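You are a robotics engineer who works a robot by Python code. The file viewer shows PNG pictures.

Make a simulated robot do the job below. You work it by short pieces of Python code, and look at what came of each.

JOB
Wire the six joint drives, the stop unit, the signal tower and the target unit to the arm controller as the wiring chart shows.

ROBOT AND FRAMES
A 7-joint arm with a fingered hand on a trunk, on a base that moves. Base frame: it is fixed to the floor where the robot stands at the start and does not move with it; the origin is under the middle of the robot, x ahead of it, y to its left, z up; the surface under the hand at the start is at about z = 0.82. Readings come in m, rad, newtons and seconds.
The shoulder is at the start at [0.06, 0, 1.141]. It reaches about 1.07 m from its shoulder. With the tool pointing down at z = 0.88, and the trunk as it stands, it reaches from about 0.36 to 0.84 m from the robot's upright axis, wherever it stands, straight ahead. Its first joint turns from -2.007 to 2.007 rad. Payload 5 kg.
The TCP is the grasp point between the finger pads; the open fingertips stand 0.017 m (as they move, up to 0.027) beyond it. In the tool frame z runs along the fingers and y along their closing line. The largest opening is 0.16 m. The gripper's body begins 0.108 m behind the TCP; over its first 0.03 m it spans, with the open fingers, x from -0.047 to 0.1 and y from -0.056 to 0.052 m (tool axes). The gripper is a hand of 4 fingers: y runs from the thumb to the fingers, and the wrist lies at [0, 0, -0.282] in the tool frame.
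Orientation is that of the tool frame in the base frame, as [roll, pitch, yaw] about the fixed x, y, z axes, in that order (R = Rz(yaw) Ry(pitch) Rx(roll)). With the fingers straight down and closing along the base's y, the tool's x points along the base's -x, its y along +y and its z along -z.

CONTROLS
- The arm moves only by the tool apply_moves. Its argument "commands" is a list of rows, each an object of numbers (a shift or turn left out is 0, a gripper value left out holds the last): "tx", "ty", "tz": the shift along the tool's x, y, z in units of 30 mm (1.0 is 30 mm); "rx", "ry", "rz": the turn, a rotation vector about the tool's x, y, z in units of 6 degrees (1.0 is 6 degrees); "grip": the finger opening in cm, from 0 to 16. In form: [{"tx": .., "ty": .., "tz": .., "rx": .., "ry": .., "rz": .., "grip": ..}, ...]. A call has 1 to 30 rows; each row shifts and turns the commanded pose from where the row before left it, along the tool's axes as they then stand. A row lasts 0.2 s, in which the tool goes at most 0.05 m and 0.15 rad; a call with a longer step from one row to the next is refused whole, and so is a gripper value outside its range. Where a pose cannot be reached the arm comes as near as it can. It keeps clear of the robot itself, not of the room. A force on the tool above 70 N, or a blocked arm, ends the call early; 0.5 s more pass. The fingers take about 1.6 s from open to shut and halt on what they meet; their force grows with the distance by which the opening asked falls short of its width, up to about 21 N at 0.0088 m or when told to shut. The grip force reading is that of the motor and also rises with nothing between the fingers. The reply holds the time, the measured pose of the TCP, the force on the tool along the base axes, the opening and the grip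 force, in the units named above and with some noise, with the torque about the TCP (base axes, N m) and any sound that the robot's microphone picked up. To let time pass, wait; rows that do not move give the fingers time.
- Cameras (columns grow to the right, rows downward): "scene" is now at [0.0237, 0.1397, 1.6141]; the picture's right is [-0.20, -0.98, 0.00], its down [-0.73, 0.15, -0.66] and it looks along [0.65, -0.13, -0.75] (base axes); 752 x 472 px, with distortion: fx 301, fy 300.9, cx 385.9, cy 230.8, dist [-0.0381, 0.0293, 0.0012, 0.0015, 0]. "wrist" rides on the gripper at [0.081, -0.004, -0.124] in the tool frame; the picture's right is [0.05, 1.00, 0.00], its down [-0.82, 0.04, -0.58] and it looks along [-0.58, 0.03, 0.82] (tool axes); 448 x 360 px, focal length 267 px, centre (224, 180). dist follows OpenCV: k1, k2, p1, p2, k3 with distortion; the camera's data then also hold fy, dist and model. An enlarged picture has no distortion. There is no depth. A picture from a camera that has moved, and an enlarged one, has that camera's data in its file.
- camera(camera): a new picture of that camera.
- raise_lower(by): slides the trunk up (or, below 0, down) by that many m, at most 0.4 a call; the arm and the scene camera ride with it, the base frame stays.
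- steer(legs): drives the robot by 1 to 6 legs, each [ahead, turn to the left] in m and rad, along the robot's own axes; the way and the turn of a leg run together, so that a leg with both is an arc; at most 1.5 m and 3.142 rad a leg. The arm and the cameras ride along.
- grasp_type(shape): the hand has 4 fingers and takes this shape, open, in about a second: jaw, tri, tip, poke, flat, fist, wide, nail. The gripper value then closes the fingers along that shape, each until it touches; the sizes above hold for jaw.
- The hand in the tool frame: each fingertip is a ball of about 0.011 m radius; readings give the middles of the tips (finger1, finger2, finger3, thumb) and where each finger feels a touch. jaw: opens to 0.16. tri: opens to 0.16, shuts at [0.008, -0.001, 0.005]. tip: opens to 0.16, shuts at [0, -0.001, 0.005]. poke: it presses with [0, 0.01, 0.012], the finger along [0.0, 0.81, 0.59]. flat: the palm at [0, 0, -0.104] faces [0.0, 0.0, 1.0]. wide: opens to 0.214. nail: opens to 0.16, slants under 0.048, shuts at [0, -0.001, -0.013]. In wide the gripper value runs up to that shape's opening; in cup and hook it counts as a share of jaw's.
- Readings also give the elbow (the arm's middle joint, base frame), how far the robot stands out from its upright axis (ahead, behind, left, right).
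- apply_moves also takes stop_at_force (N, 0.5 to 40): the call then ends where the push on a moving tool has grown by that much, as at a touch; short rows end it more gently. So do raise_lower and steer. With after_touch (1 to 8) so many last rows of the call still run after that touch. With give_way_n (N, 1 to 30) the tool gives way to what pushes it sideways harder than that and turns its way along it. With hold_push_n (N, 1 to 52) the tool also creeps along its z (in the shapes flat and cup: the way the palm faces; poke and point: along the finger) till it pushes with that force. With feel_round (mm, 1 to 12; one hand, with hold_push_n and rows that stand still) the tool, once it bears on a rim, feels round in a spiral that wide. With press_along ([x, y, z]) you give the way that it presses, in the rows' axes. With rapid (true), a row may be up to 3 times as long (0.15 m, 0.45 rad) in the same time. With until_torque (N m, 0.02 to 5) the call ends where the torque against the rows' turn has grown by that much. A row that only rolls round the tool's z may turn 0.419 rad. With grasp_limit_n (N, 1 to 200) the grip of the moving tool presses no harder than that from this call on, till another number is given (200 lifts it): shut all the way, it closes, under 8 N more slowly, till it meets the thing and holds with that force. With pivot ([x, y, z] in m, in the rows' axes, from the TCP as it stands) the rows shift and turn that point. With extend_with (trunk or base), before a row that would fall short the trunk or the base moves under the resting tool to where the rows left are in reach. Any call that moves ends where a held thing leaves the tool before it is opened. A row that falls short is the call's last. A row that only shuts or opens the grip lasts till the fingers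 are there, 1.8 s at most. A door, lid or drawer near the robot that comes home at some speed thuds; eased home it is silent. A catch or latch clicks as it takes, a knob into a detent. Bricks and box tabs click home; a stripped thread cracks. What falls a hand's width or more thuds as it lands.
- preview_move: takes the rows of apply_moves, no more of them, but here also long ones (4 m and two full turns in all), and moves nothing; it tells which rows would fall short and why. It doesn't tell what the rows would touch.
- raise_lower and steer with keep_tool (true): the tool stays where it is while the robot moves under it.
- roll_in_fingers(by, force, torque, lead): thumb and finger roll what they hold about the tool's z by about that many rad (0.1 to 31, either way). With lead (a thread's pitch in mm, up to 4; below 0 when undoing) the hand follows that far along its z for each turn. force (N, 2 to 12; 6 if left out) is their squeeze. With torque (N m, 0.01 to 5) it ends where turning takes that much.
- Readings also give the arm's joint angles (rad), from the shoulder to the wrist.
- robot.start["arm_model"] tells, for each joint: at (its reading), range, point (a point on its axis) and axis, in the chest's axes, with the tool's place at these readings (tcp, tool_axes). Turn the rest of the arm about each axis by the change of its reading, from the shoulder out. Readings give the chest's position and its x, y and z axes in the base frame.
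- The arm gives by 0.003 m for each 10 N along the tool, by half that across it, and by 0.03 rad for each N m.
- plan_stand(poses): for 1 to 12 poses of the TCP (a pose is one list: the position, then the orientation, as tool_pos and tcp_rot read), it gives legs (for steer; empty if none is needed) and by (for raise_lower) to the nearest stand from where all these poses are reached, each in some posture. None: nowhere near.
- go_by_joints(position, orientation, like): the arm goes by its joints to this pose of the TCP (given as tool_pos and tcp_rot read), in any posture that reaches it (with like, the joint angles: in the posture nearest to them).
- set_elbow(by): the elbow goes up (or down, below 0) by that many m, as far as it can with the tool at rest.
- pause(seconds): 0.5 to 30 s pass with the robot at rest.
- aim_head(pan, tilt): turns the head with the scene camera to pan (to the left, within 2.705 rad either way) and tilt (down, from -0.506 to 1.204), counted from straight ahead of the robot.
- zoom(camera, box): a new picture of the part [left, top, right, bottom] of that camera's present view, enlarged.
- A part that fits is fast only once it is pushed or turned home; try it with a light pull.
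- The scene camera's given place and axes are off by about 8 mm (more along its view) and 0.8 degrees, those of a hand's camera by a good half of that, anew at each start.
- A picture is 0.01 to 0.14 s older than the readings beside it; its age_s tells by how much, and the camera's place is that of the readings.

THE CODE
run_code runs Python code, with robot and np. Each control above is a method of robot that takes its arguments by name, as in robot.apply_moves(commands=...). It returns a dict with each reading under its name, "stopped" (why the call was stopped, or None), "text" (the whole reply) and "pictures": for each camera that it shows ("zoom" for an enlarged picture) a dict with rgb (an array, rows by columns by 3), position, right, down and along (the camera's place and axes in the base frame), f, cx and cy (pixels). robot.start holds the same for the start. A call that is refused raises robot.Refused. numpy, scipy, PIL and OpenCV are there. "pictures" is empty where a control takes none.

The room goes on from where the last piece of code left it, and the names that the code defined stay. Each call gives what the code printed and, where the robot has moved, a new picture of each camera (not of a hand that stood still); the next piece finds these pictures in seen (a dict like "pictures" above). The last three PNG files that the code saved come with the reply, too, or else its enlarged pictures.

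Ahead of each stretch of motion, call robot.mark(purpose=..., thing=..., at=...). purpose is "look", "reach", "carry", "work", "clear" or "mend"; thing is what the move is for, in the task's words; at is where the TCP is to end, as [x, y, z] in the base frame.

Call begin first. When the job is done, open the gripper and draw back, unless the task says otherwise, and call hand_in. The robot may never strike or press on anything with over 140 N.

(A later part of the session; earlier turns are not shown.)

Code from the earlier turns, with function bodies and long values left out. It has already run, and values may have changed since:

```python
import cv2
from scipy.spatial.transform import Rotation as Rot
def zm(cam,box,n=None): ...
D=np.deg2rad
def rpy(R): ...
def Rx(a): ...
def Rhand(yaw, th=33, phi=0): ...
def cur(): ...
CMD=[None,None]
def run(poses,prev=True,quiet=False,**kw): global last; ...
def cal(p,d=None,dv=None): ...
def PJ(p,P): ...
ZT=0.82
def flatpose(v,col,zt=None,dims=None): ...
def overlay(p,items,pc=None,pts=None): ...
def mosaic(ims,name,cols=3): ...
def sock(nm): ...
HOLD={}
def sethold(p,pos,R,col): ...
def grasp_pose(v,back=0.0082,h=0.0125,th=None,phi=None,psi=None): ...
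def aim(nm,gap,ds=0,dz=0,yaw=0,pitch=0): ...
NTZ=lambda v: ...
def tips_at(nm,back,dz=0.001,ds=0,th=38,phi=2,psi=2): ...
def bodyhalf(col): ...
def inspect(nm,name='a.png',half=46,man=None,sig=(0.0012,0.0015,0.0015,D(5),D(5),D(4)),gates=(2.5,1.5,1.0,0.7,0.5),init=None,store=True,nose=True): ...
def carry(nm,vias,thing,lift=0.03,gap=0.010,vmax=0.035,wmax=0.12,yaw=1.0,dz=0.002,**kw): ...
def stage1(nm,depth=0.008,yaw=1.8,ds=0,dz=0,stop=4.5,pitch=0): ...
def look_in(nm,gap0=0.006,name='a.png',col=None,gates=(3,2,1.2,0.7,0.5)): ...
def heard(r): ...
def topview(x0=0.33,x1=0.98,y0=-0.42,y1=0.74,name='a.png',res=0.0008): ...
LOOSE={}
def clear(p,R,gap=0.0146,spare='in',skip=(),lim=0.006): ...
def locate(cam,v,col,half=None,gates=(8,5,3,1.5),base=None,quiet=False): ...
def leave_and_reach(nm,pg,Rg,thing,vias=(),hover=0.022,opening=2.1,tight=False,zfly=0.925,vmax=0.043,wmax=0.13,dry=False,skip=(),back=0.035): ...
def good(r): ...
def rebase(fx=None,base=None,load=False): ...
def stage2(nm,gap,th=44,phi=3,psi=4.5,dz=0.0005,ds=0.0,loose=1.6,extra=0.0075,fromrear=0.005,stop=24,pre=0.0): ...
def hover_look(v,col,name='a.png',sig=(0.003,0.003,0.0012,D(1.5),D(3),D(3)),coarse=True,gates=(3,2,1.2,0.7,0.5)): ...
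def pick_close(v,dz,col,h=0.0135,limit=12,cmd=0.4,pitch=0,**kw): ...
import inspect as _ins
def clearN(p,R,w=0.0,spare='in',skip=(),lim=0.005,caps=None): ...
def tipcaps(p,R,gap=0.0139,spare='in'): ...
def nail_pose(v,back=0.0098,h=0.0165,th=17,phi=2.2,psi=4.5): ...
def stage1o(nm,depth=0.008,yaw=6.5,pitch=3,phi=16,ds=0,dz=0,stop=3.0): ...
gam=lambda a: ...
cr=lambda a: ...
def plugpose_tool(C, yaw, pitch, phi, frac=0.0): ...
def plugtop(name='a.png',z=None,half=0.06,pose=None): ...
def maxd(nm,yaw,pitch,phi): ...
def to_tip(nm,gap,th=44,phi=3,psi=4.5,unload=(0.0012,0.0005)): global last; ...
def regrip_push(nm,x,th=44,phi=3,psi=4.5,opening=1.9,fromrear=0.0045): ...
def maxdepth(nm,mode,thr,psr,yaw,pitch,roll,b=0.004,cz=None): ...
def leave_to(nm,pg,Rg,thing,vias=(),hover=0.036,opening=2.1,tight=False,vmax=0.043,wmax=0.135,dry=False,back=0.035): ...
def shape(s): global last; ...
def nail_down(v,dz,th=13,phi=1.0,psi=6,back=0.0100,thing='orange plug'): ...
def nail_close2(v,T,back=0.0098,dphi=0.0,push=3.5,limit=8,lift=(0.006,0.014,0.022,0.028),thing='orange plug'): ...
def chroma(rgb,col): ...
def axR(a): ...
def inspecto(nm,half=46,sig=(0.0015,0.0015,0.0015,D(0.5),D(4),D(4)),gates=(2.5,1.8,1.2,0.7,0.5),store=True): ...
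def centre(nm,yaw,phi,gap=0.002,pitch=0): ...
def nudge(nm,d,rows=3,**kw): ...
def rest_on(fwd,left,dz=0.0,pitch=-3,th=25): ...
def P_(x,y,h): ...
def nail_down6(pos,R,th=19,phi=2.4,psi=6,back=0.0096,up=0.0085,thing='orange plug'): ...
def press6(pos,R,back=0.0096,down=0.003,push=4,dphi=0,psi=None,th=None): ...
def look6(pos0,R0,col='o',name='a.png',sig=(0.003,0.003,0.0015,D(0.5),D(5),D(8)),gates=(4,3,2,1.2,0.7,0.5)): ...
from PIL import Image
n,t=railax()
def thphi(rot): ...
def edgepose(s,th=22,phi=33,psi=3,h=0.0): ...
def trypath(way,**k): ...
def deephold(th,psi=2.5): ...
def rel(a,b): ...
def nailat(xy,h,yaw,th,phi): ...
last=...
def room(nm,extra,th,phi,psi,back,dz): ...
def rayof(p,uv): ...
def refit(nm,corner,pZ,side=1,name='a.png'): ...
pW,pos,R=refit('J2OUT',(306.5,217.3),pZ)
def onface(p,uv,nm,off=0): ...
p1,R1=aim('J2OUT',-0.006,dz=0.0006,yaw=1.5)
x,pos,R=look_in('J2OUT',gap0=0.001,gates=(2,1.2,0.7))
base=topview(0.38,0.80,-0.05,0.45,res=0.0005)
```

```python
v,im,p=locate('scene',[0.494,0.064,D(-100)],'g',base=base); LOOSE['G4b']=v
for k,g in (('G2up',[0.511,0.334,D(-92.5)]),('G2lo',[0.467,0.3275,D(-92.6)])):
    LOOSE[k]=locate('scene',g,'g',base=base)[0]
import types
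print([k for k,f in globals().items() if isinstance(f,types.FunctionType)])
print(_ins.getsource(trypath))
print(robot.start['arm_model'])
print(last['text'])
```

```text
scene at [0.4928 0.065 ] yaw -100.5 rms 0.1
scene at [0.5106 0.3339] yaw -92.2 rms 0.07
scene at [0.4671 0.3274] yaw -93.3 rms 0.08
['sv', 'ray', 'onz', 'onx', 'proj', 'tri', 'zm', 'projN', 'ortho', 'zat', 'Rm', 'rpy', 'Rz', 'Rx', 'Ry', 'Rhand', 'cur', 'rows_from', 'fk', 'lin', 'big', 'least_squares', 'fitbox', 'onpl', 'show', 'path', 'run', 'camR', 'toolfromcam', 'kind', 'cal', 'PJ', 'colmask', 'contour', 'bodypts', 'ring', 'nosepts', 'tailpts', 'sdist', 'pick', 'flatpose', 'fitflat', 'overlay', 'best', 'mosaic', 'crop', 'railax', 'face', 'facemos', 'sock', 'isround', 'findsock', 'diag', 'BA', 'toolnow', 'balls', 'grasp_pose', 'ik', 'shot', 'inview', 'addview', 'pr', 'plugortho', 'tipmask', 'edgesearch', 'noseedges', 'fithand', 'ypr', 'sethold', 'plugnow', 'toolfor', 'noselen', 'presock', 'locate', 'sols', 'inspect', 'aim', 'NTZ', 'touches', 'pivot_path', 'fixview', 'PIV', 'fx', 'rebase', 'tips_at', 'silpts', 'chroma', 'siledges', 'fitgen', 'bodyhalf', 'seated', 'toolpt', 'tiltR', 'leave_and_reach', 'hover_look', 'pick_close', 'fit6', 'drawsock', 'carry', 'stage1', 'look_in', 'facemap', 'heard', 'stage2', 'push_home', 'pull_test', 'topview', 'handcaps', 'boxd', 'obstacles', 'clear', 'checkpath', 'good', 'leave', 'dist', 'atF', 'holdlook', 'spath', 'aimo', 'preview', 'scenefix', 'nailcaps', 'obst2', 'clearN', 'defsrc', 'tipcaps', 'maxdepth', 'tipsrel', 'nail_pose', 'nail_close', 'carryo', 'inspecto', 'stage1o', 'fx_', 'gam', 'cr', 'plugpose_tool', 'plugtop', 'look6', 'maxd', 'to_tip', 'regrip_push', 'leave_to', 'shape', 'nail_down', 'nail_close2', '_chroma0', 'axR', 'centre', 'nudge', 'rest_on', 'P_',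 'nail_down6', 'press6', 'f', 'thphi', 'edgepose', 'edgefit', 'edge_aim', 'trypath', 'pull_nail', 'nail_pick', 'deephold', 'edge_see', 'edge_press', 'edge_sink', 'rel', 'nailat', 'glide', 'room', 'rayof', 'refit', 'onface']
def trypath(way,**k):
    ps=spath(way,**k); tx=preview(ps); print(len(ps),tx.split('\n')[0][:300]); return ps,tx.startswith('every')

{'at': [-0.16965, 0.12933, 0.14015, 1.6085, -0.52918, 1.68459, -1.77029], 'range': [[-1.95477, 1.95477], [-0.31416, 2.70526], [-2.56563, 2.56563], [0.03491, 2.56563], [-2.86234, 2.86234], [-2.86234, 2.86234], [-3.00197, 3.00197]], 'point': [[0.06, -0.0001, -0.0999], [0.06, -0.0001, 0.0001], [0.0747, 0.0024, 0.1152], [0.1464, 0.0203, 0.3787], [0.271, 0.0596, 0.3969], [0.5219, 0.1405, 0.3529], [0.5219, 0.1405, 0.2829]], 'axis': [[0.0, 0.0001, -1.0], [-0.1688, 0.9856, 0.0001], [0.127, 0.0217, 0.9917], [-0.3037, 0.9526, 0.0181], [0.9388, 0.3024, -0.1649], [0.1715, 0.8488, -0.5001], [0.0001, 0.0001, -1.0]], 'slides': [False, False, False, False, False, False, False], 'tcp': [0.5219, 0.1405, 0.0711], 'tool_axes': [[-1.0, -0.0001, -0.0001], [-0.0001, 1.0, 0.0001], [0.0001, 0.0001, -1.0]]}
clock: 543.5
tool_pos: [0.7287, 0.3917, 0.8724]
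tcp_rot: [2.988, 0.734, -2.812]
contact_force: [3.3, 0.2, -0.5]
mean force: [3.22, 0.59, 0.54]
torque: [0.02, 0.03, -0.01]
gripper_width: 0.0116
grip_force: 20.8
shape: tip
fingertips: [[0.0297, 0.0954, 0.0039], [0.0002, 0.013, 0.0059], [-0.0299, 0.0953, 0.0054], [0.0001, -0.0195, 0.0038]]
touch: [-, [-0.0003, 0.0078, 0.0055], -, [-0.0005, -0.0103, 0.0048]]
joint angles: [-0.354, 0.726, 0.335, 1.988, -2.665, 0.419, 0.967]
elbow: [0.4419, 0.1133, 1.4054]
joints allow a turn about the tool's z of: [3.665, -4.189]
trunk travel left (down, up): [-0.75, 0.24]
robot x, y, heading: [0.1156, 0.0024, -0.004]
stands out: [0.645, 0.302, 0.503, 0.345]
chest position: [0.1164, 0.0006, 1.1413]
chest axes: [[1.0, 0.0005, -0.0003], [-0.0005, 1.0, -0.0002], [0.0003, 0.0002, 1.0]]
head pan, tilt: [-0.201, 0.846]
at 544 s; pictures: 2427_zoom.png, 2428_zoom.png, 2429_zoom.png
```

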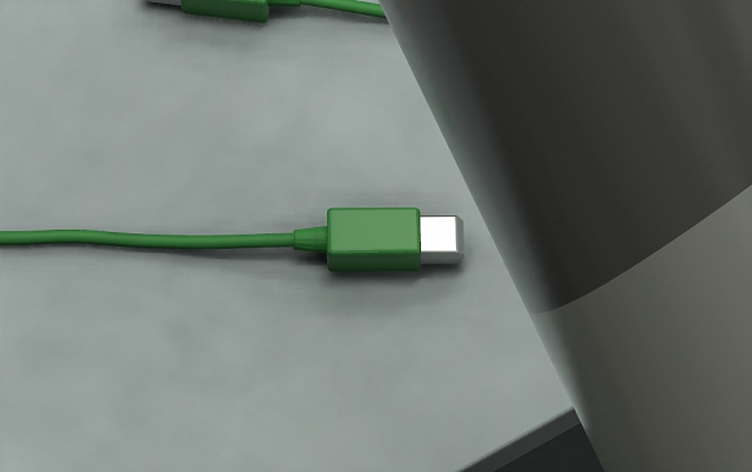

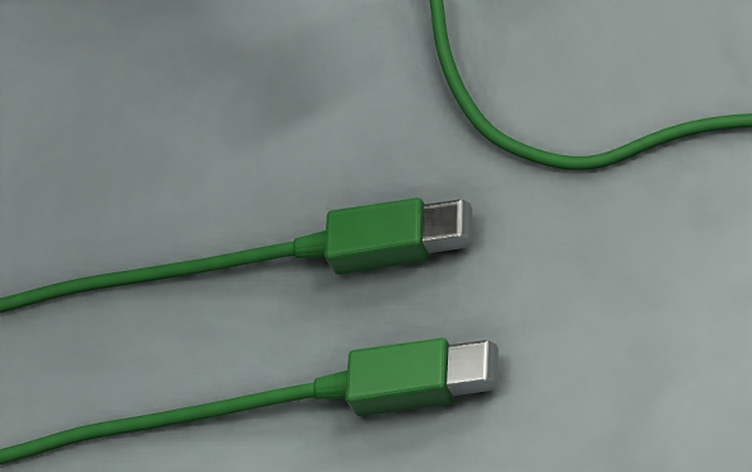

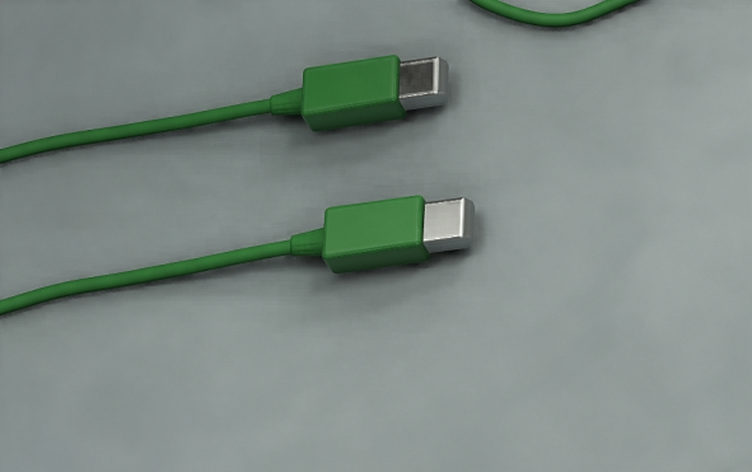

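```python
v=LOOSE['G4b']; pg,Rg=grasp_pose(v,h=0.014)
try: leave_and_reach('J2OUT',pg,Rg,'x',vias=[((0.60,0.25,0.94),0.5)],tight=True,skip=['G4b','J2OUT'],dry=True)
except Exception as e: print(e)
```

```text
19 rows; near: {('f1', 'G5a'): (-2.9, 19)}
at 544 s; pictures: scene, wrist
```

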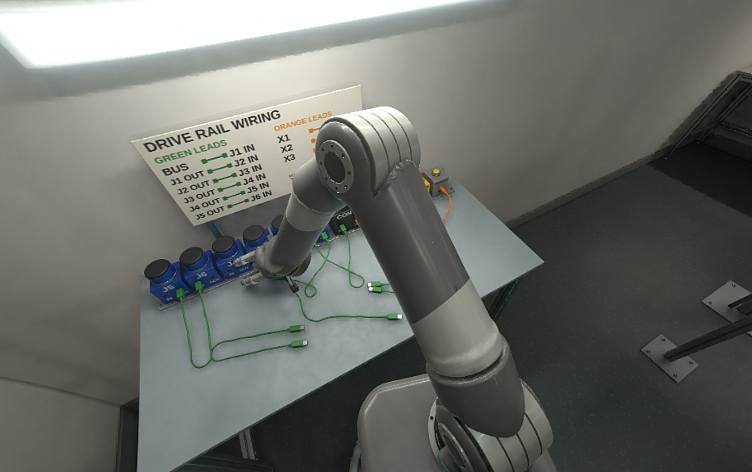

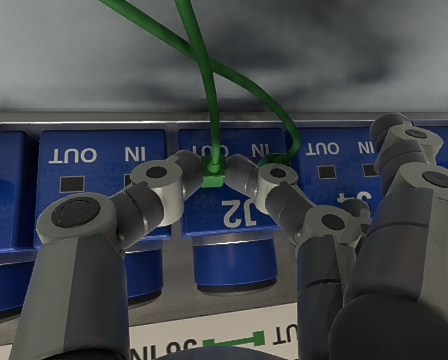

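```python
v=LOOSE['G4b']; pg,Rg=grasp_pose(v,h=0.014)
r=leave_and_reach('J2OUT',pg,Rg,'second plug of the green lead, for J3 IN',vias=[((0.60,0.25,0.935),0.5)],tight=True,skip=['G4b','J2OUT','G5a'])
vH,dzH=hover_look(v,'g')
```

```text
19 rows; near: {}
clock 549.2 | stopped None | tool_pos [0.4949, 0.0766, 0.8594] | contact_force [-0.5, 0.3, 0.1] | gripper_width 0.0207 | joint angles [-0.511, 0.569, 0.134, 2.243, -1.0, 1.061, 1.049]
plug [0.4889 0.0648] shift mm [-3.9 -0.1] dz mm -0.4 roll,pitch [ 0.2 -1.1] yaw -101.6 (was -100.5) rms 0.06 sd [0.1 0.8 0.4]
at 549 s; pictures: scene, wrist, a.png
```

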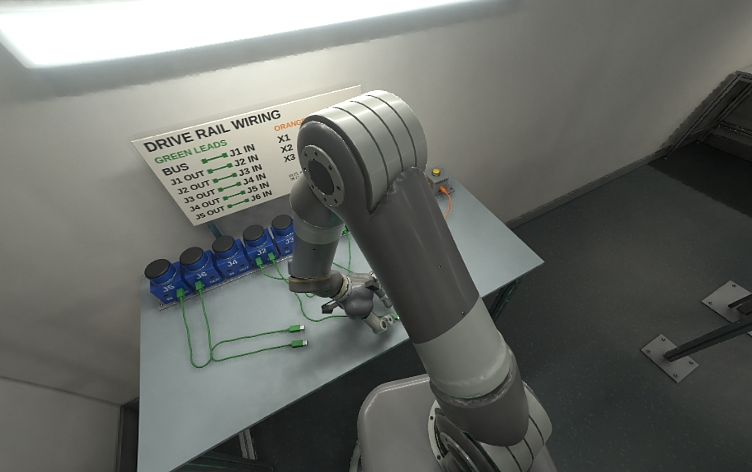

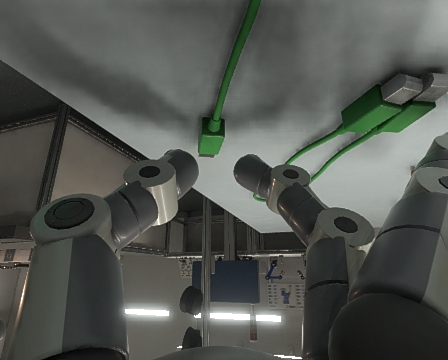

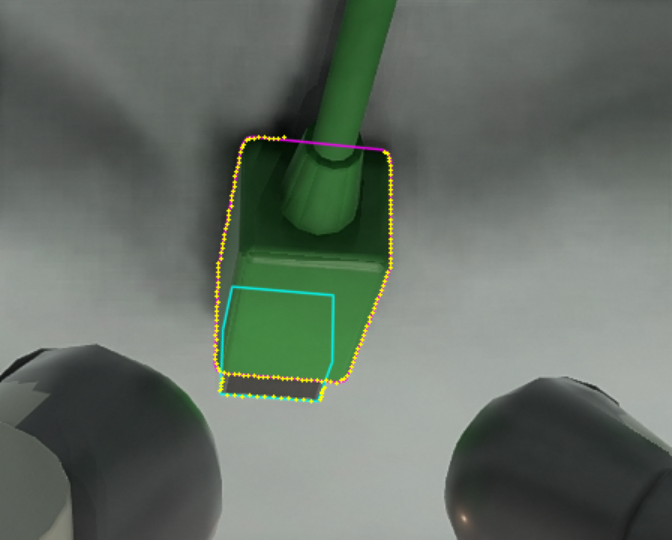

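```python
b=robot.camera(camera='wrist')['pictures']['wrist']
q=zm('wrist',[318,50,448,154]); Image.fromarray(cv2.resize(q['rgb'],None,fx=2.5,fy=2.5)).save('a.png')
for k in ('G5b','G5a'):
    print(k,PJ(cal(q),flatpose(LOOSE[k]-[0.004,0,0],'g')[0]))
im=overlay(q,[flatpose(LOOSE[k]-[0.004,0,0],'g')+('g',) for k in ('G5a','G5b')]); Image.fromarray(cv2.resize(im,None,fx=2.5,fy=2.5)).save('b.png')
```

```text
G5b [189.5678 215.7911]
G5a [314.1875 213.9867]
at 549 s; pictures: a.png, b.png
```

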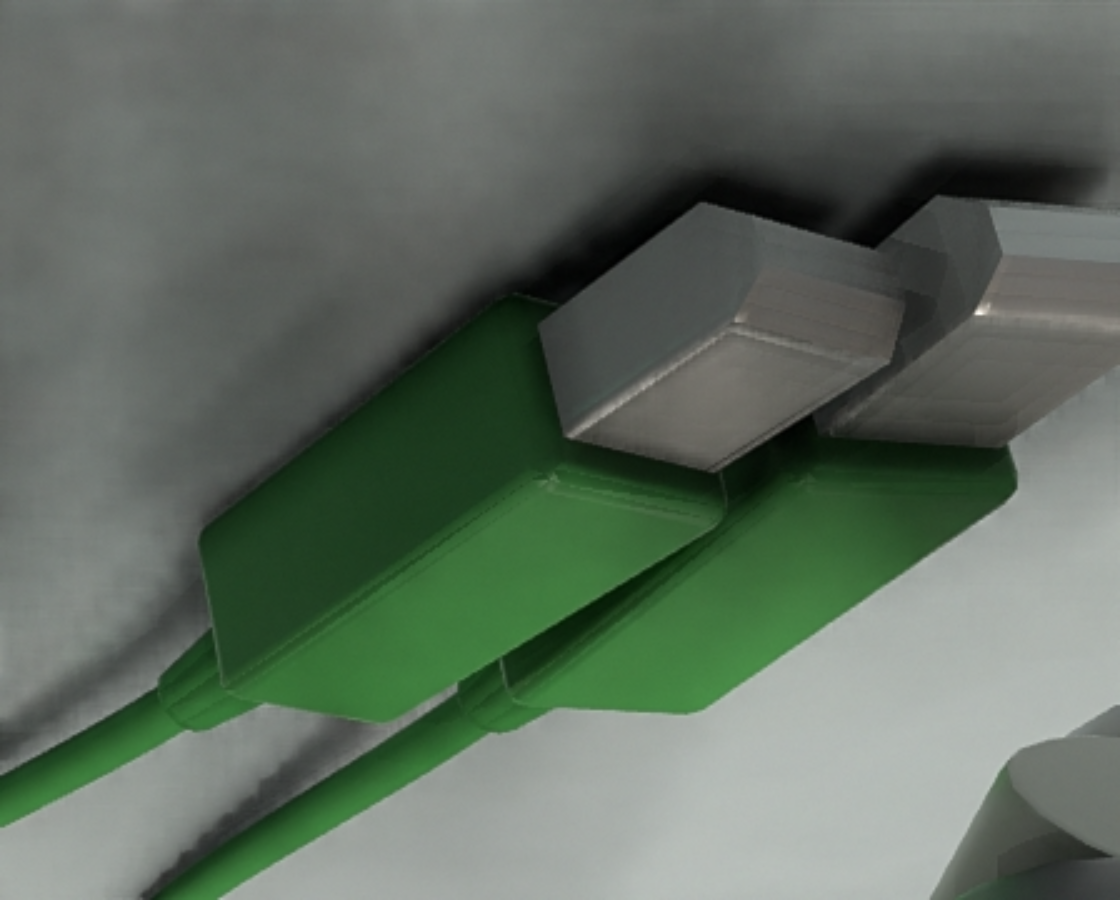

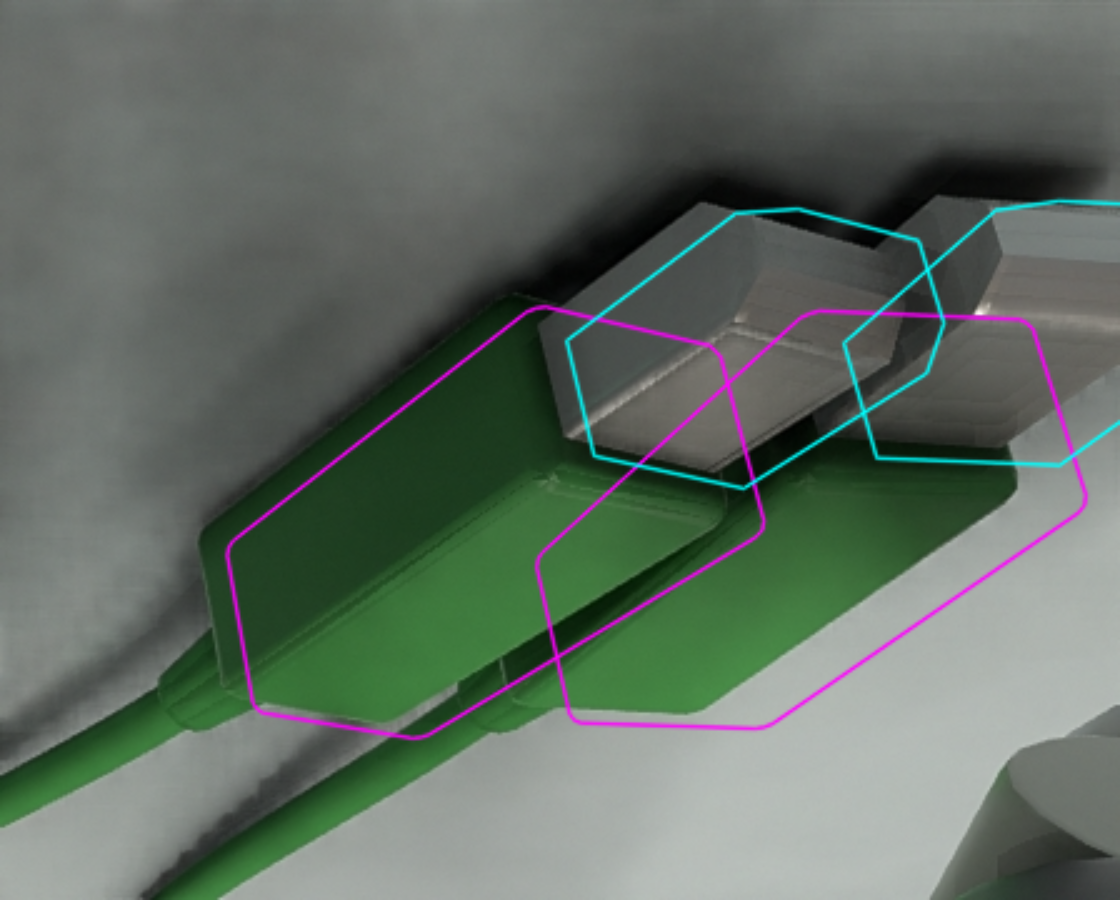

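```python
r=pick_close(vH,dzH,'g',back=0.008); print(good(r))
```

```text
clock: 551.5 | tool_pos: [0.4923, 0.0766, 0.8401] | tcp_rot: [3.122, 0.629, 1.468] | contact_force: [-1.6, 1.2, 6.1] | mean force: [-1.33, 0.49, 6.76] | torque: [0.0, 0.05, -0.03] | gripper_width: 0.0127 | grip_force: 12.4 | fingertips: [[0.0302, 0.1172, -0.0087], [0.0009, 0.0148, 0.0051], [-0.0302, 0.1125, -0.0046], [0.0003, -0.0196, 0.0041]] | touch: [[0.0324, 0.1027, -0.0147], [0.0008, 0.0059, 0.0051], -, [0.0028, -0.013, 0.0108]] | joint angles: [-0.518, 0.627, 0.124, 2.229, -1.002, 1.033, 1.093] | 
fit6 shift [-0.9  0.8  0.5] [ 2.9  0.2 -1.1] sd [0.8 0.1 0.3] [0.6 0.3 0.3] rms 0.09
ypr [-100.2   -0.3    5.9] tips in plug frame [array([-50.7, 114.4,  -9.3]), array([-10.2,  16.1,   5.6]), array([  0.5, 117. ,  23.1]), array([ -7.3, -17.9,   9.7])]
True
at 552 s; pictures: scene, wrist, b.png
```

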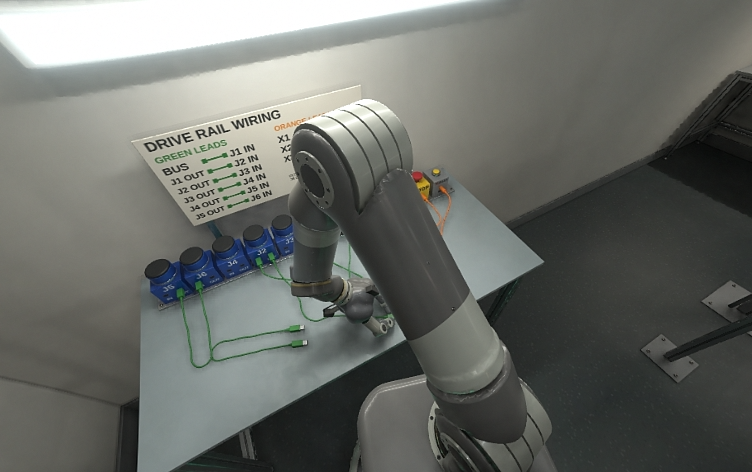

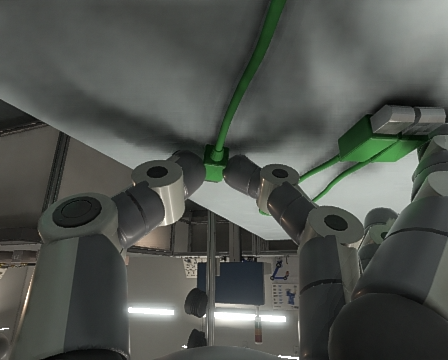

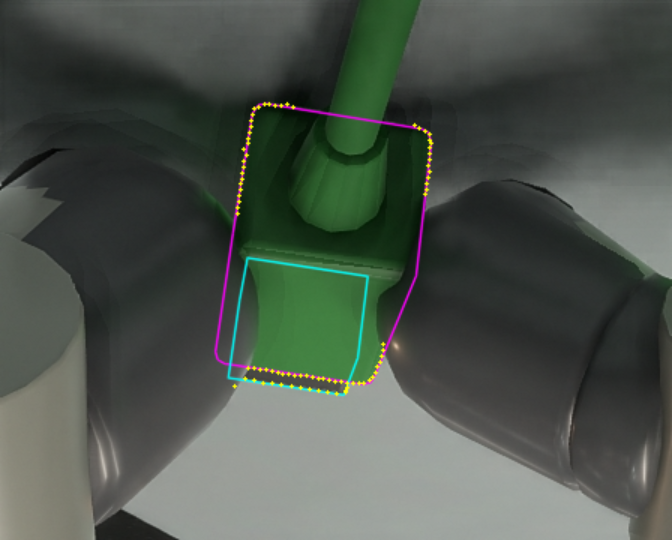

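```python
LOOSE.pop('G4b')
HOLD['R']=HOLD['R']@Rx(D(-6))
r=carry('J3IN',[((0.53,0.13,0.94),0.25),((0.625,0.265,0.94),0.7)],'green plug',gap=0.013)
if not r['stopped']: inspect('J3IN')
```

```text
clock: 556.9 | tool_pos: [0.7167, 0.3367, 0.8794] | tcp_rot: [3.112, 0.63, -2.752] | contact_force: [-0.5, 0.9, -0.4] | torque: [0.02, 0.0, -0.01] | gripper_width: 0.0115 | grip_force: 5.6 | fingertips: [[0.0299, 0.0933, 0.0046], [0.0, 0.0147, 0.0055], [-0.0301, 0.0941, 0.0047], [0.0001, -0.0177, 0.0045]] | touch: [-, [0.0014, 0.0072, 0.0059], -, [0.0004, -0.0086, 0.0072]] | joint angles: [-0.405, 0.625, 0.223, 2.04, -2.292, 0.283, 0.677] | 
fix: 8 labels 1 sockets ntz [-1.47 -0.84  1.07] deg [0.11 0.02 0.07] rms [0.12 0.15] sock res [[-0.09, -0.18]]
fit6 shift [-1.3  0.4 -0.1] [ 5.1  0.6 -0.4] sd [0.8 0.1 0.3] [0.7 0.4 0.3] rms 0.05
ypr [ 0.5 -0.8  5.5] tip-sock n,t,z [-16.35  -1.16   0.56]
tips in plug frame [array([-39.8,  90. , -16.7]), array([-8.1, 15.5,  6. ]), array([ 7.9, 98. , 18.8]), array([ -5.8, -16.6,   9.1])] f3 to face -36.23
at 557 s; pictures: scene, wrist, a.png
```

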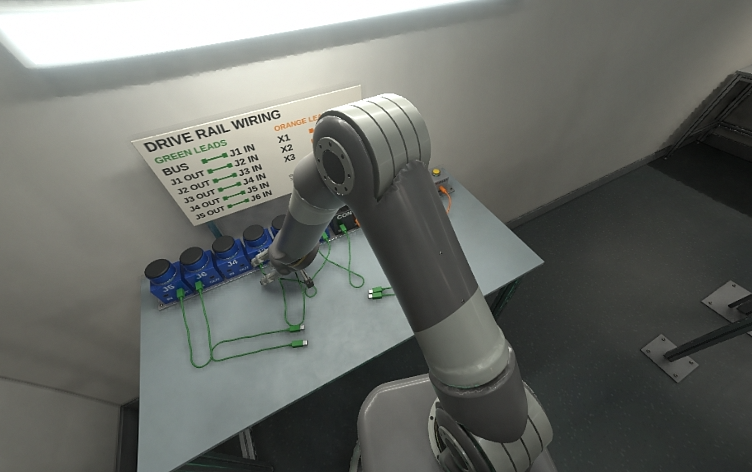

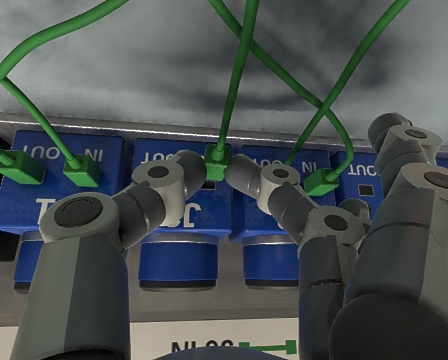

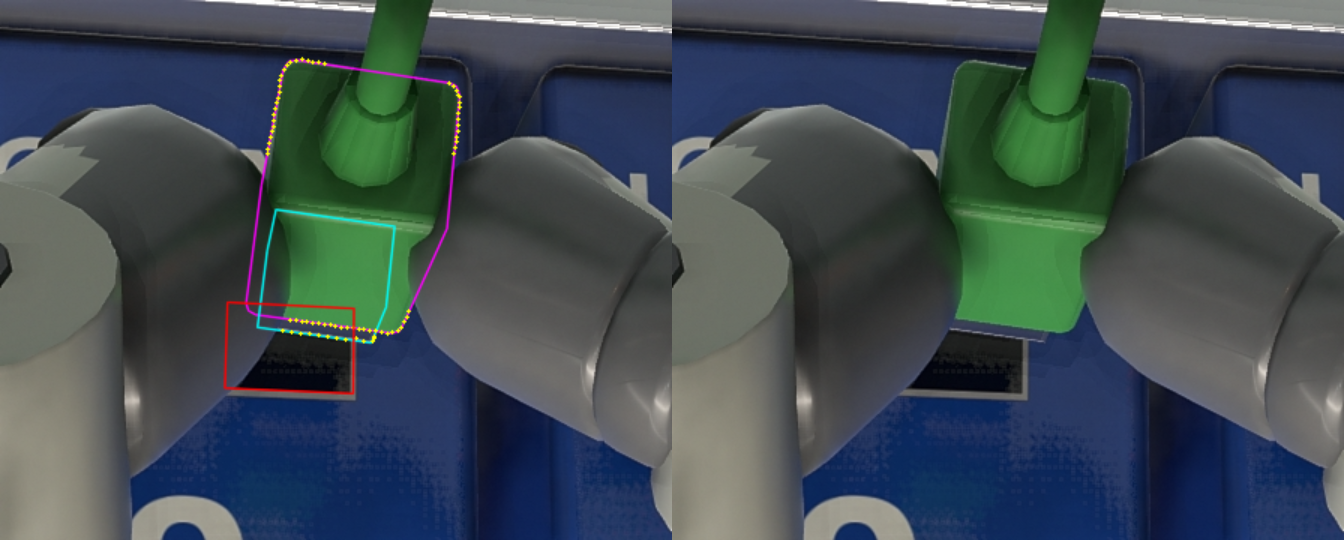

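```python
p1,R1=aim('J3IN',-0.007,dz=0.0005,yaw=1.5)
print(thphi(R1) if 'thphi' in globals() else '', clear(p1,R1,0.0115,'in',['J3IN'],0.005), clearN(p1,R1,skip=['J3IN'],lim=0.005,caps=tipcaps(p1,R1,0.0115,'in')))
for a in (1.5,3):
    R2=Rot.from_rotvec(n*D(a)).as_matrix()@R1; c=sock('J3IN'); p2=c+Rot.from_rotvec(n*D(a)).as_matrix()@(p1-c)
    print(a,clear(p2,R2,0.0115,'in',['J3IN'],0.005), clearN(p2,R2,skip=['J3IN'],lim=0.005,caps=tipcaps(p2,R2,0.0115,'in')))
print([NTZ(p1+R1@np.array(tt)-sock('J3IN')) for tt in last['fingertips']])
```

```text
Traceback (most recent call last):
  File "code276", line 2, in <module>
    print(thphi(R1) if 'thphi' in globals() else '', clear(p1,R1,0.0115,'in',['J3IN'],0.005), clearN(p1,R1,skip=['J3IN'],lim=0.005,caps=tipcaps(p1,R1,0.0115,'in')))
          ~~~~~^^^^
  File "code181", line 2, in thphi
    R=Rm(rot); s=least_squares(lambda x:(Rhand(*x)-R).ravel(),[np.degrees(np.arctan2(-R[1,0],-R[0,0])),20,0]); return s.x.round(1)
                 ~~~~~~~~~~~~~^^^^^^^^^^^^^^^^^^^^^^^^^^^^^^^^^^^^^^^^^^^^^^^^^^^^^^^^^^^^^^^^^^^^^^^^^^^^^^^
ValueError: setting an array element with a sequence. The requested array has an inhomogeneous shape after 1 dimensions. The detected shape was (3,) + inhomogeneous part.
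at 557 s; pictures: none, as the robot has not moved
```

```python
p1,R1=aim('J3IN',-0.007,dz=0.0005,yaw=1.5)
print(thphi(rpy(R1)), clear(p1,R1,0.0115,'in',['J3IN'],0.005), clearN(p1,R1,skip=['J3IN'],lim=0.005,caps=tipcaps(p1,R1,0.0115,'in')))
for a in (1.5,3):
    Q=Rot.from_rotvec(n*D(a)).as_matrix(); R2=Q@R1; c=sock('J3IN'); p2=c+Q@(p1-c)
    print(a,clear(p2,R2,0.0115,'in',['J3IN'],0.005), clearN(p2,R2,skip=['J3IN'],lim=0.005,caps=tipcaps(p2,R2,0.0115,'in')))
print([NTZ(p1+R1@np.array(tt)-sock('J3IN')) for tt in last['fingertips']])
```

```text
[27.3 36.5 -5.2] [('f3', 'unit3', np.float64(4.9)), ('f3', 'J2IN', np.float64(2.3)), ('f1', 'J2INtail', np.float64(4.7))] [('f3', 'J2IN', 3.2), ('f1', 'J2INtail', 4.4)]
1.5 [('f3', 'unit3', np.float64(4.9)), ('f3', 'J2IN', np.float64(4.7)), ('f1', 'J2INtail', np.float64(3.4))] [('f1', 'J2INtail', 3.3)]
3 [('f3', 'unit3', np.float64(4.9)), ('f1', 'J2INtail', np.float64(2.0))] [('f1', 'J2INtail', 2.0)]
[array([-62.44, -88.25, -16.24]), array([-28.82, -14.61,   6.54]), array([-15.  , -97.41,  19.34]), array([-25.62,  17.5 ,   9.63])]
at 557 s; pictures: none, as the robot has not moved
```

```python
r=stage1('J3IN',depth=0.0085,dz=0.0005,yaw=1.2,stop=7.5)
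x,pos,R=look_in('J3IN')
```

```text
clock: 558.8 | tool_pos: [0.7387, 0.3434, 0.8769] | tcp_rot: [-3.05, 0.634, -2.667] | contact_force: [-6.0, -2.1, 1.1] | torque: [-0.02, 0.03, 0.08] | gripper_width: 0.0111 | grip_force: 12.3 | fingertips: [[0.0291, 0.096, 0.0041], [-0.0003, 0.0143, 0.0062], [-0.0303, 0.0954, 0.0041], [0.0001, -0.0177, 0.0045]] | touch: [-, [0.0007, 0.0067, 0.0061], -, [0.0016, -0.0083, 0.0064]] | joint angles: [-0.581, 0.656, 0.049, 1.962, -2.082, 0.257, 0.494] | 
fix: 13 labels 0 sockets ntz [-1.84 -1.27  1.41] deg [ 0.26  0.02 -0.02] rms [0.05 0.08] sock res []
tips to socket [array([-63.8, -91.6, -15.5]), array([-29.5, -14.8,   6. ]), array([-16.6, -99.2,  19.9]), array([-27.1,  17. ,   9.4])]
J3IN gap mm 7.3 (sd 1.1) yaw,pitch,roll [0.3 2.1 0. ] ds,dz [0.2 0.8] rms 0.06
by the hold: gap 8.0 tip [ 5.58 -0.45  0.3 ]
at 559 s; pictures: scene, wrist, a.png
```

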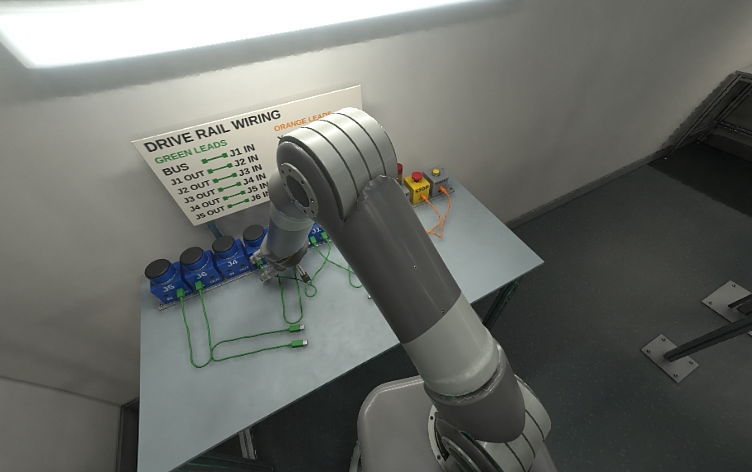

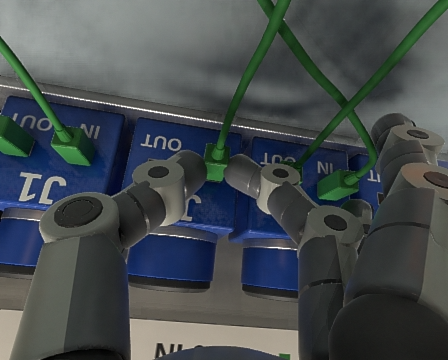

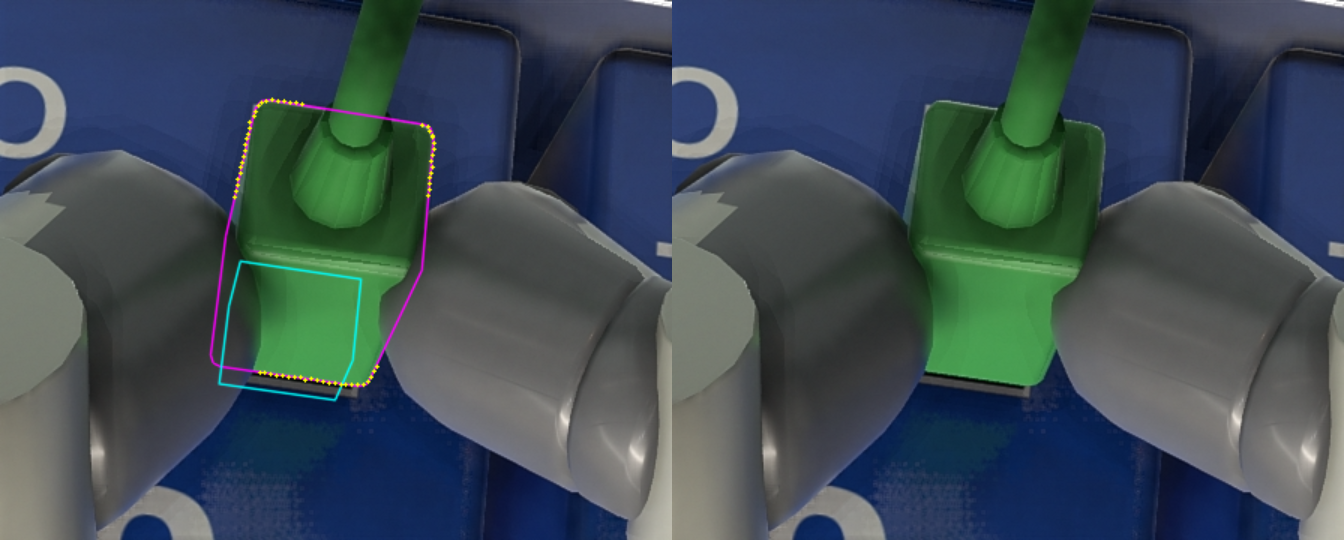

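```python
for th,phi,psi in [(44,3,4.5),(44,5,5.5),(42,6,6),(40,3,5)]:
    o=[]
    for gp in (0.0073,0.0):
        p2,R2=tips_at('J3IN',gp+2*bodyhalf('g')-0.005,dz=0.001,th=th,phi=phi,psi=psi)
        o.append(clearN(p2,R2,skip=['J3IN'],lim=0.005,caps=tipcaps(p2,R2,0.0125,'in')))
    print(th,phi,psi,o, NTZ(p2+R2@np.array([0.03,0.095,0.004])-sock('J3IN')))
```

```text
44 3 4.5 [[('f1', 'J2INtail', 4.8)], [('f3', 'unit3', 2.3), ('f1', 'J2INtail', -0.8)]] [-55.34 -93.03 -15.74]
44 5 5.5 [[], [('f1', 'J2INtail', 0.6)]] [-59.23 -91.97 -13.35]
42 6 6 [[], [('f1', 'J2INtail', 1.0)]] [-61.6  -91.31 -11.14]
40 3 5 [[('f1', 'J2INtail', 4.9)], [('f3', 'unit3', 1.5), ('f1', 'J2INtail', -1.0)]] [-57.25 -92.65 -13.92]
at 559 s; pictures: none, as the robot has not moved
```

```python
r=stage2('J3IN',0.0075,th=44,phi=5,psi=5.5,dz=0.0013,fromrear=0.005)
x,pos,R=look_in('J3IN',gap0=0.001,gates=(2,1.2,0.7))
```

```text
near: [] [('f1', 'J2INtail', np.float64(0.6))]
clock: 562.1 | tool_pos: [0.7386, 0.3411, 0.8709] | tcp_rot: [3.064, 0.762, -2.742] | contact_force: [1.0, 0.5, -0.2] | mean force: [0.19, -0.01, 0.12] | torque: [0.0, 0.0, 0.01] | gripper_width: 0.0118 | grip_force: 20.7 | fingertips: [[0.0303, 0.1113, -0.0035], [-0.0003, 0.0143, 0.0062], [-0.0299, 0.11, -0.0011], [-0.0006, -0.0182, 0.0035]] | touch: [-, [0.0004, 0.0068, 0.0046], -, [-0.0001, -0.0086, 0.0034]] | joint angles: [-0.169, 0.731, 0.449, 2.061, -2.756, 0.508, 0.845] | 
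clock: 563.4 | tool_pos: [0.7445, 0.3435, 0.8694] | tcp_rot: [3.06, 0.76, -2.737] | contact_force: [-13.0, -6.2, 0.7] | torque: [-0.06, 0.03, 0.1] | gripper_width: 0.0118 | grip_force: 20.7 | fingertips: [[0.0298, 0.0956, 0.0038], [-0.0003, 0.0143, 0.0062], [-0.0311, 0.0945, 0.004], [-0.0006, -0.0182, 0.0035]] | touch: [-, [0.0002, 0.007, 0.0049], -, [0.0002, -0.0084, 0.0045]] | joint angles: [-0.143, 0.75, 0.475, 2.035, -2.73, 0.496, 0.796] | heard: snap | 
went [ 6.35 -0.53 -1.5 ] force ntz [-14.2576   2.0396   0.7   ] ['heard: snap']
pull: went [ 0.53 -0.36  1.3 ] force ntz [ 0.7457 -0.7099  0.8   ] [1.29, 0.72, 0.14] [] None
fix: 15 labels 0 sockets ntz [-1.13 -0.57  0.84] deg [0.11 0.02 0.05] rms [0.05 0.09] sock res []
tips to socket [array([-60. , -91.5, -12.8]), array([-24.4, -13.7,   1.4]), array([-16.2, -94.6,  29.4]), array([-21. ,  18.7,   1.6])]
J3IN gap mm -1.1 (sd 1.5) yaw,pitch,roll [2.8 1.2 0.5] ds,dz [-0.   0.3] rms 0.05
by the hold: gap 1.7 tip [11.75 -1.44 -2.24]
at 564 s; pictures: scene, wrist, a.png
```

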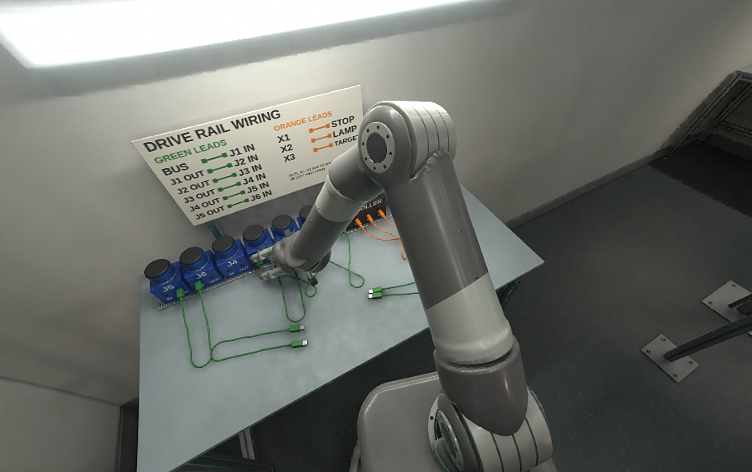

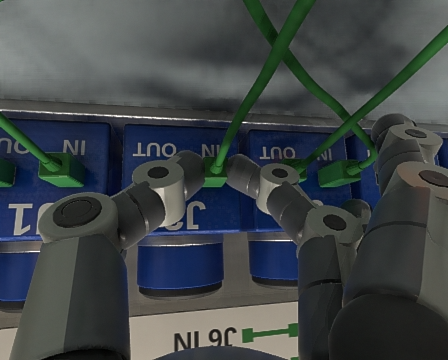

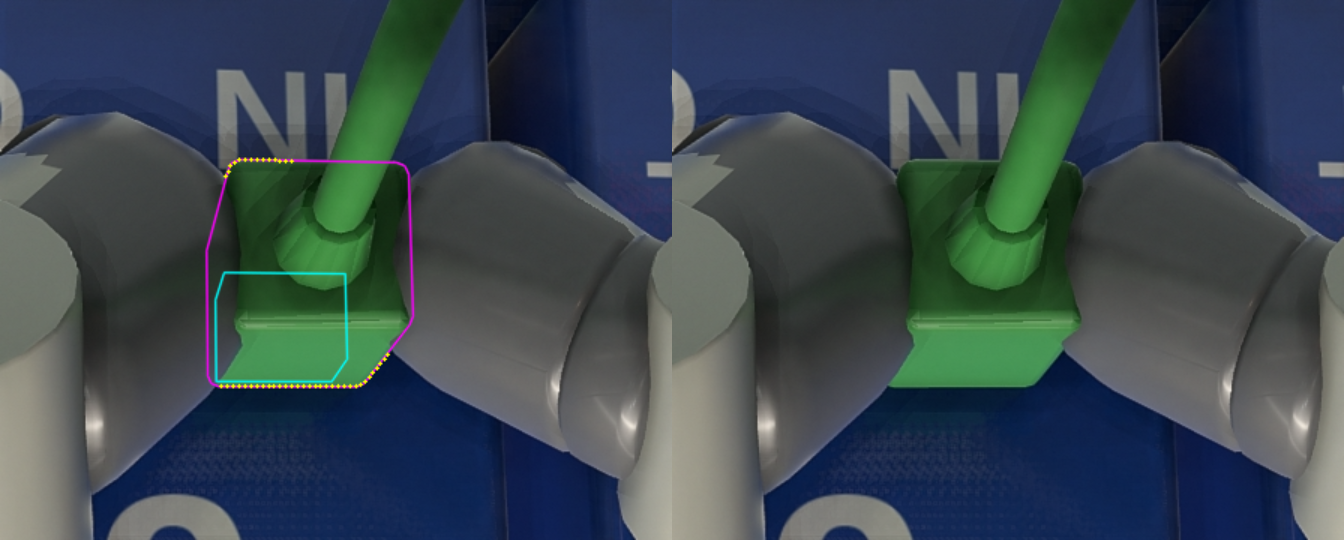

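```python
base=topview(0.42,0.72,-0.16,0.60,res=0.0006)
```

```text
at 564 s; pictures: a.png
```

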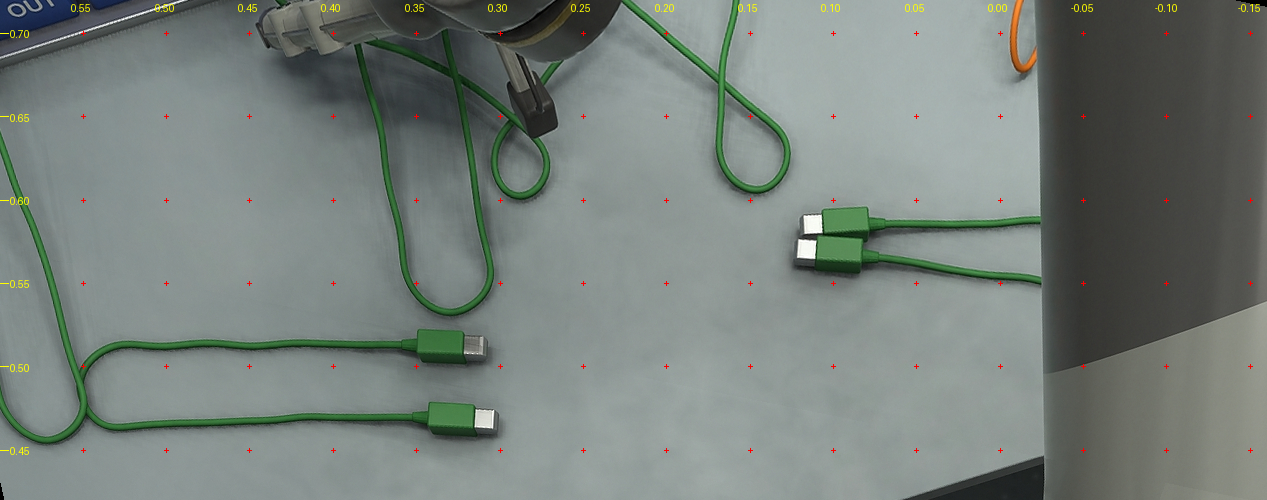

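```python
ims=[]
for k,g in (('G5a',[0.584,0.0925,D(93)]),('G5b',[0.565,0.096,D(87)])):
    LOOSE[k],im,p=locate('scene',g,'g',base=base,gates=(2,1.5)); ims.append(cv2.resize(im,None,fx=2.5,fy=2.5))
mosaic(ims,'a.png',2)
```

```text
scene at [0.5829 0.0932] yaw 93.2 rms 0.08
scene at [0.5656 0.097 ] yaw 86.2 rms 0.08
at 564 s; pictures: a.png
```

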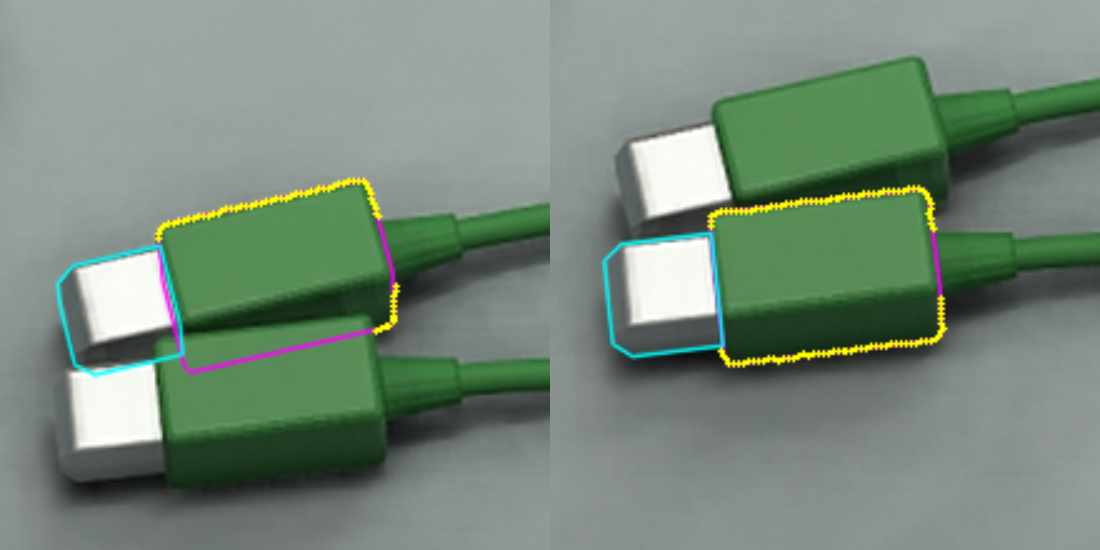

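```python
def fpose(F,R,op): return np.array(F,float)-R@np.array([0,op/2+0.0105,0.006])
Rs_=Rhand(93.2+5.5,33,0.0); pD=fpose([0.574,0.060,ZT+0.012],Rs_,0.030)
kw=dict(vias=[((0.655,0.20,0.945),0.5)],hover=0.038,opening=3.0,skip=['J3IN','G5a','G5b'])
leave_and_reach('J3IN',pD,Rs_,'x',dry=True,**kw)
rebase(); rS=cur()[0]; p3,R3=CMD[0].copy(),CMD[1].copy()
robot.mark(purpose='work',thing='plug in J3 IN, light pull',at=[float(a) for a in p3-n*0.002])
r=run([(p3-n*0.0022,R3),(p3-n*0.0022,R3),(p3-n*0.0022,R3),(p3-n*0.0022,R3)],quiet=True,prev=False)
F=NTZ(np.array(r['mean force']))/1000; went=NTZ(cur()[0]-rS); print(went,F,heard(r))
if F[0]>2.5:
    r=leave_and_reach('J3IN',pD,Rs_,'first plug of the green lead for J3 OUT',**kw)
```

```text
13 rows; near: {}
[-1.52 -0.16 -0.9 ] [ 7.7964 -1.0102 -0.25  ] []
13 rows; near: {}
clock 569.6 | stopped None | tool_pos [0.5989, 0.0605, 0.8789] | contact_force [-0.8, -0.3, 0.4] | gripper_width 0.0307 | joint angles [0.635, 0.634, 0.503, 2.096, -2.534, -0.838, -0.438]
at 570 s; pictures: scene, wrist
```

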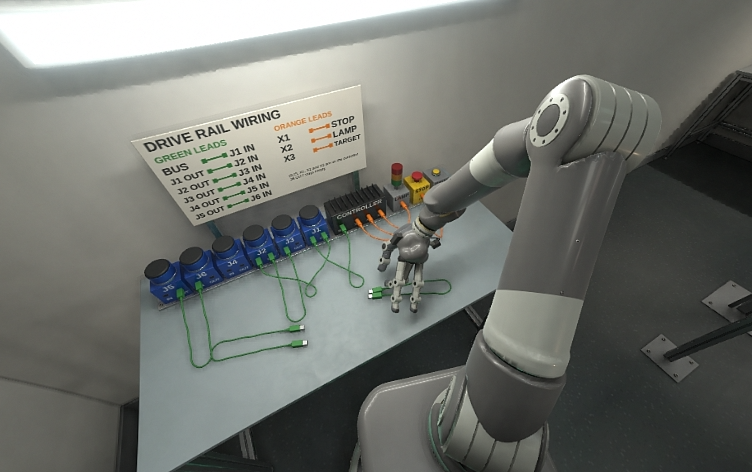

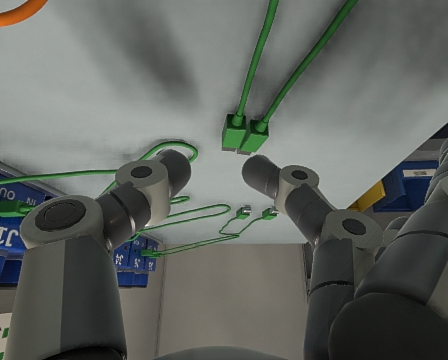

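```python
va,dza=hover_look(LOOSE['G5a']-[0.002,0,0],'g',name='a.png',coarse=False,gates=(4,3,2,1.2,0.7,0.5))
vb,dzb=hover_look(LOOSE['G5b']-[0.002,0,0],'g',name='b.png',coarse=False,gates=(4,3,2,1.2,0.7,0.5))
print(last['fingertips'])
```

```text
plug [0.5802 0.0918] shift mm [-0.7 -1.4] dz mm 0.2 roll,pitch [ 0.6 -1.2] yaw 93.2 (was 93.2) rms 0.05 sd [0.2 0.7 0.5]
plug [0.5622 0.0979] shift mm [-1.4  0.9] dz mm -1.4 roll,pitch [-0.4 -0.1] yaw 86.0 (was 86.2) rms 0.08 sd [0.3 0.8 0.5]
[[0.0305, 0.1239, -0.0144], [0.0005, 0.0259, 0.0063], [-0.0295, 0.1219, -0.012], [-0.0008, -0.0282, 0.0042]]
at 570 s; pictures: a.png, b.png
```

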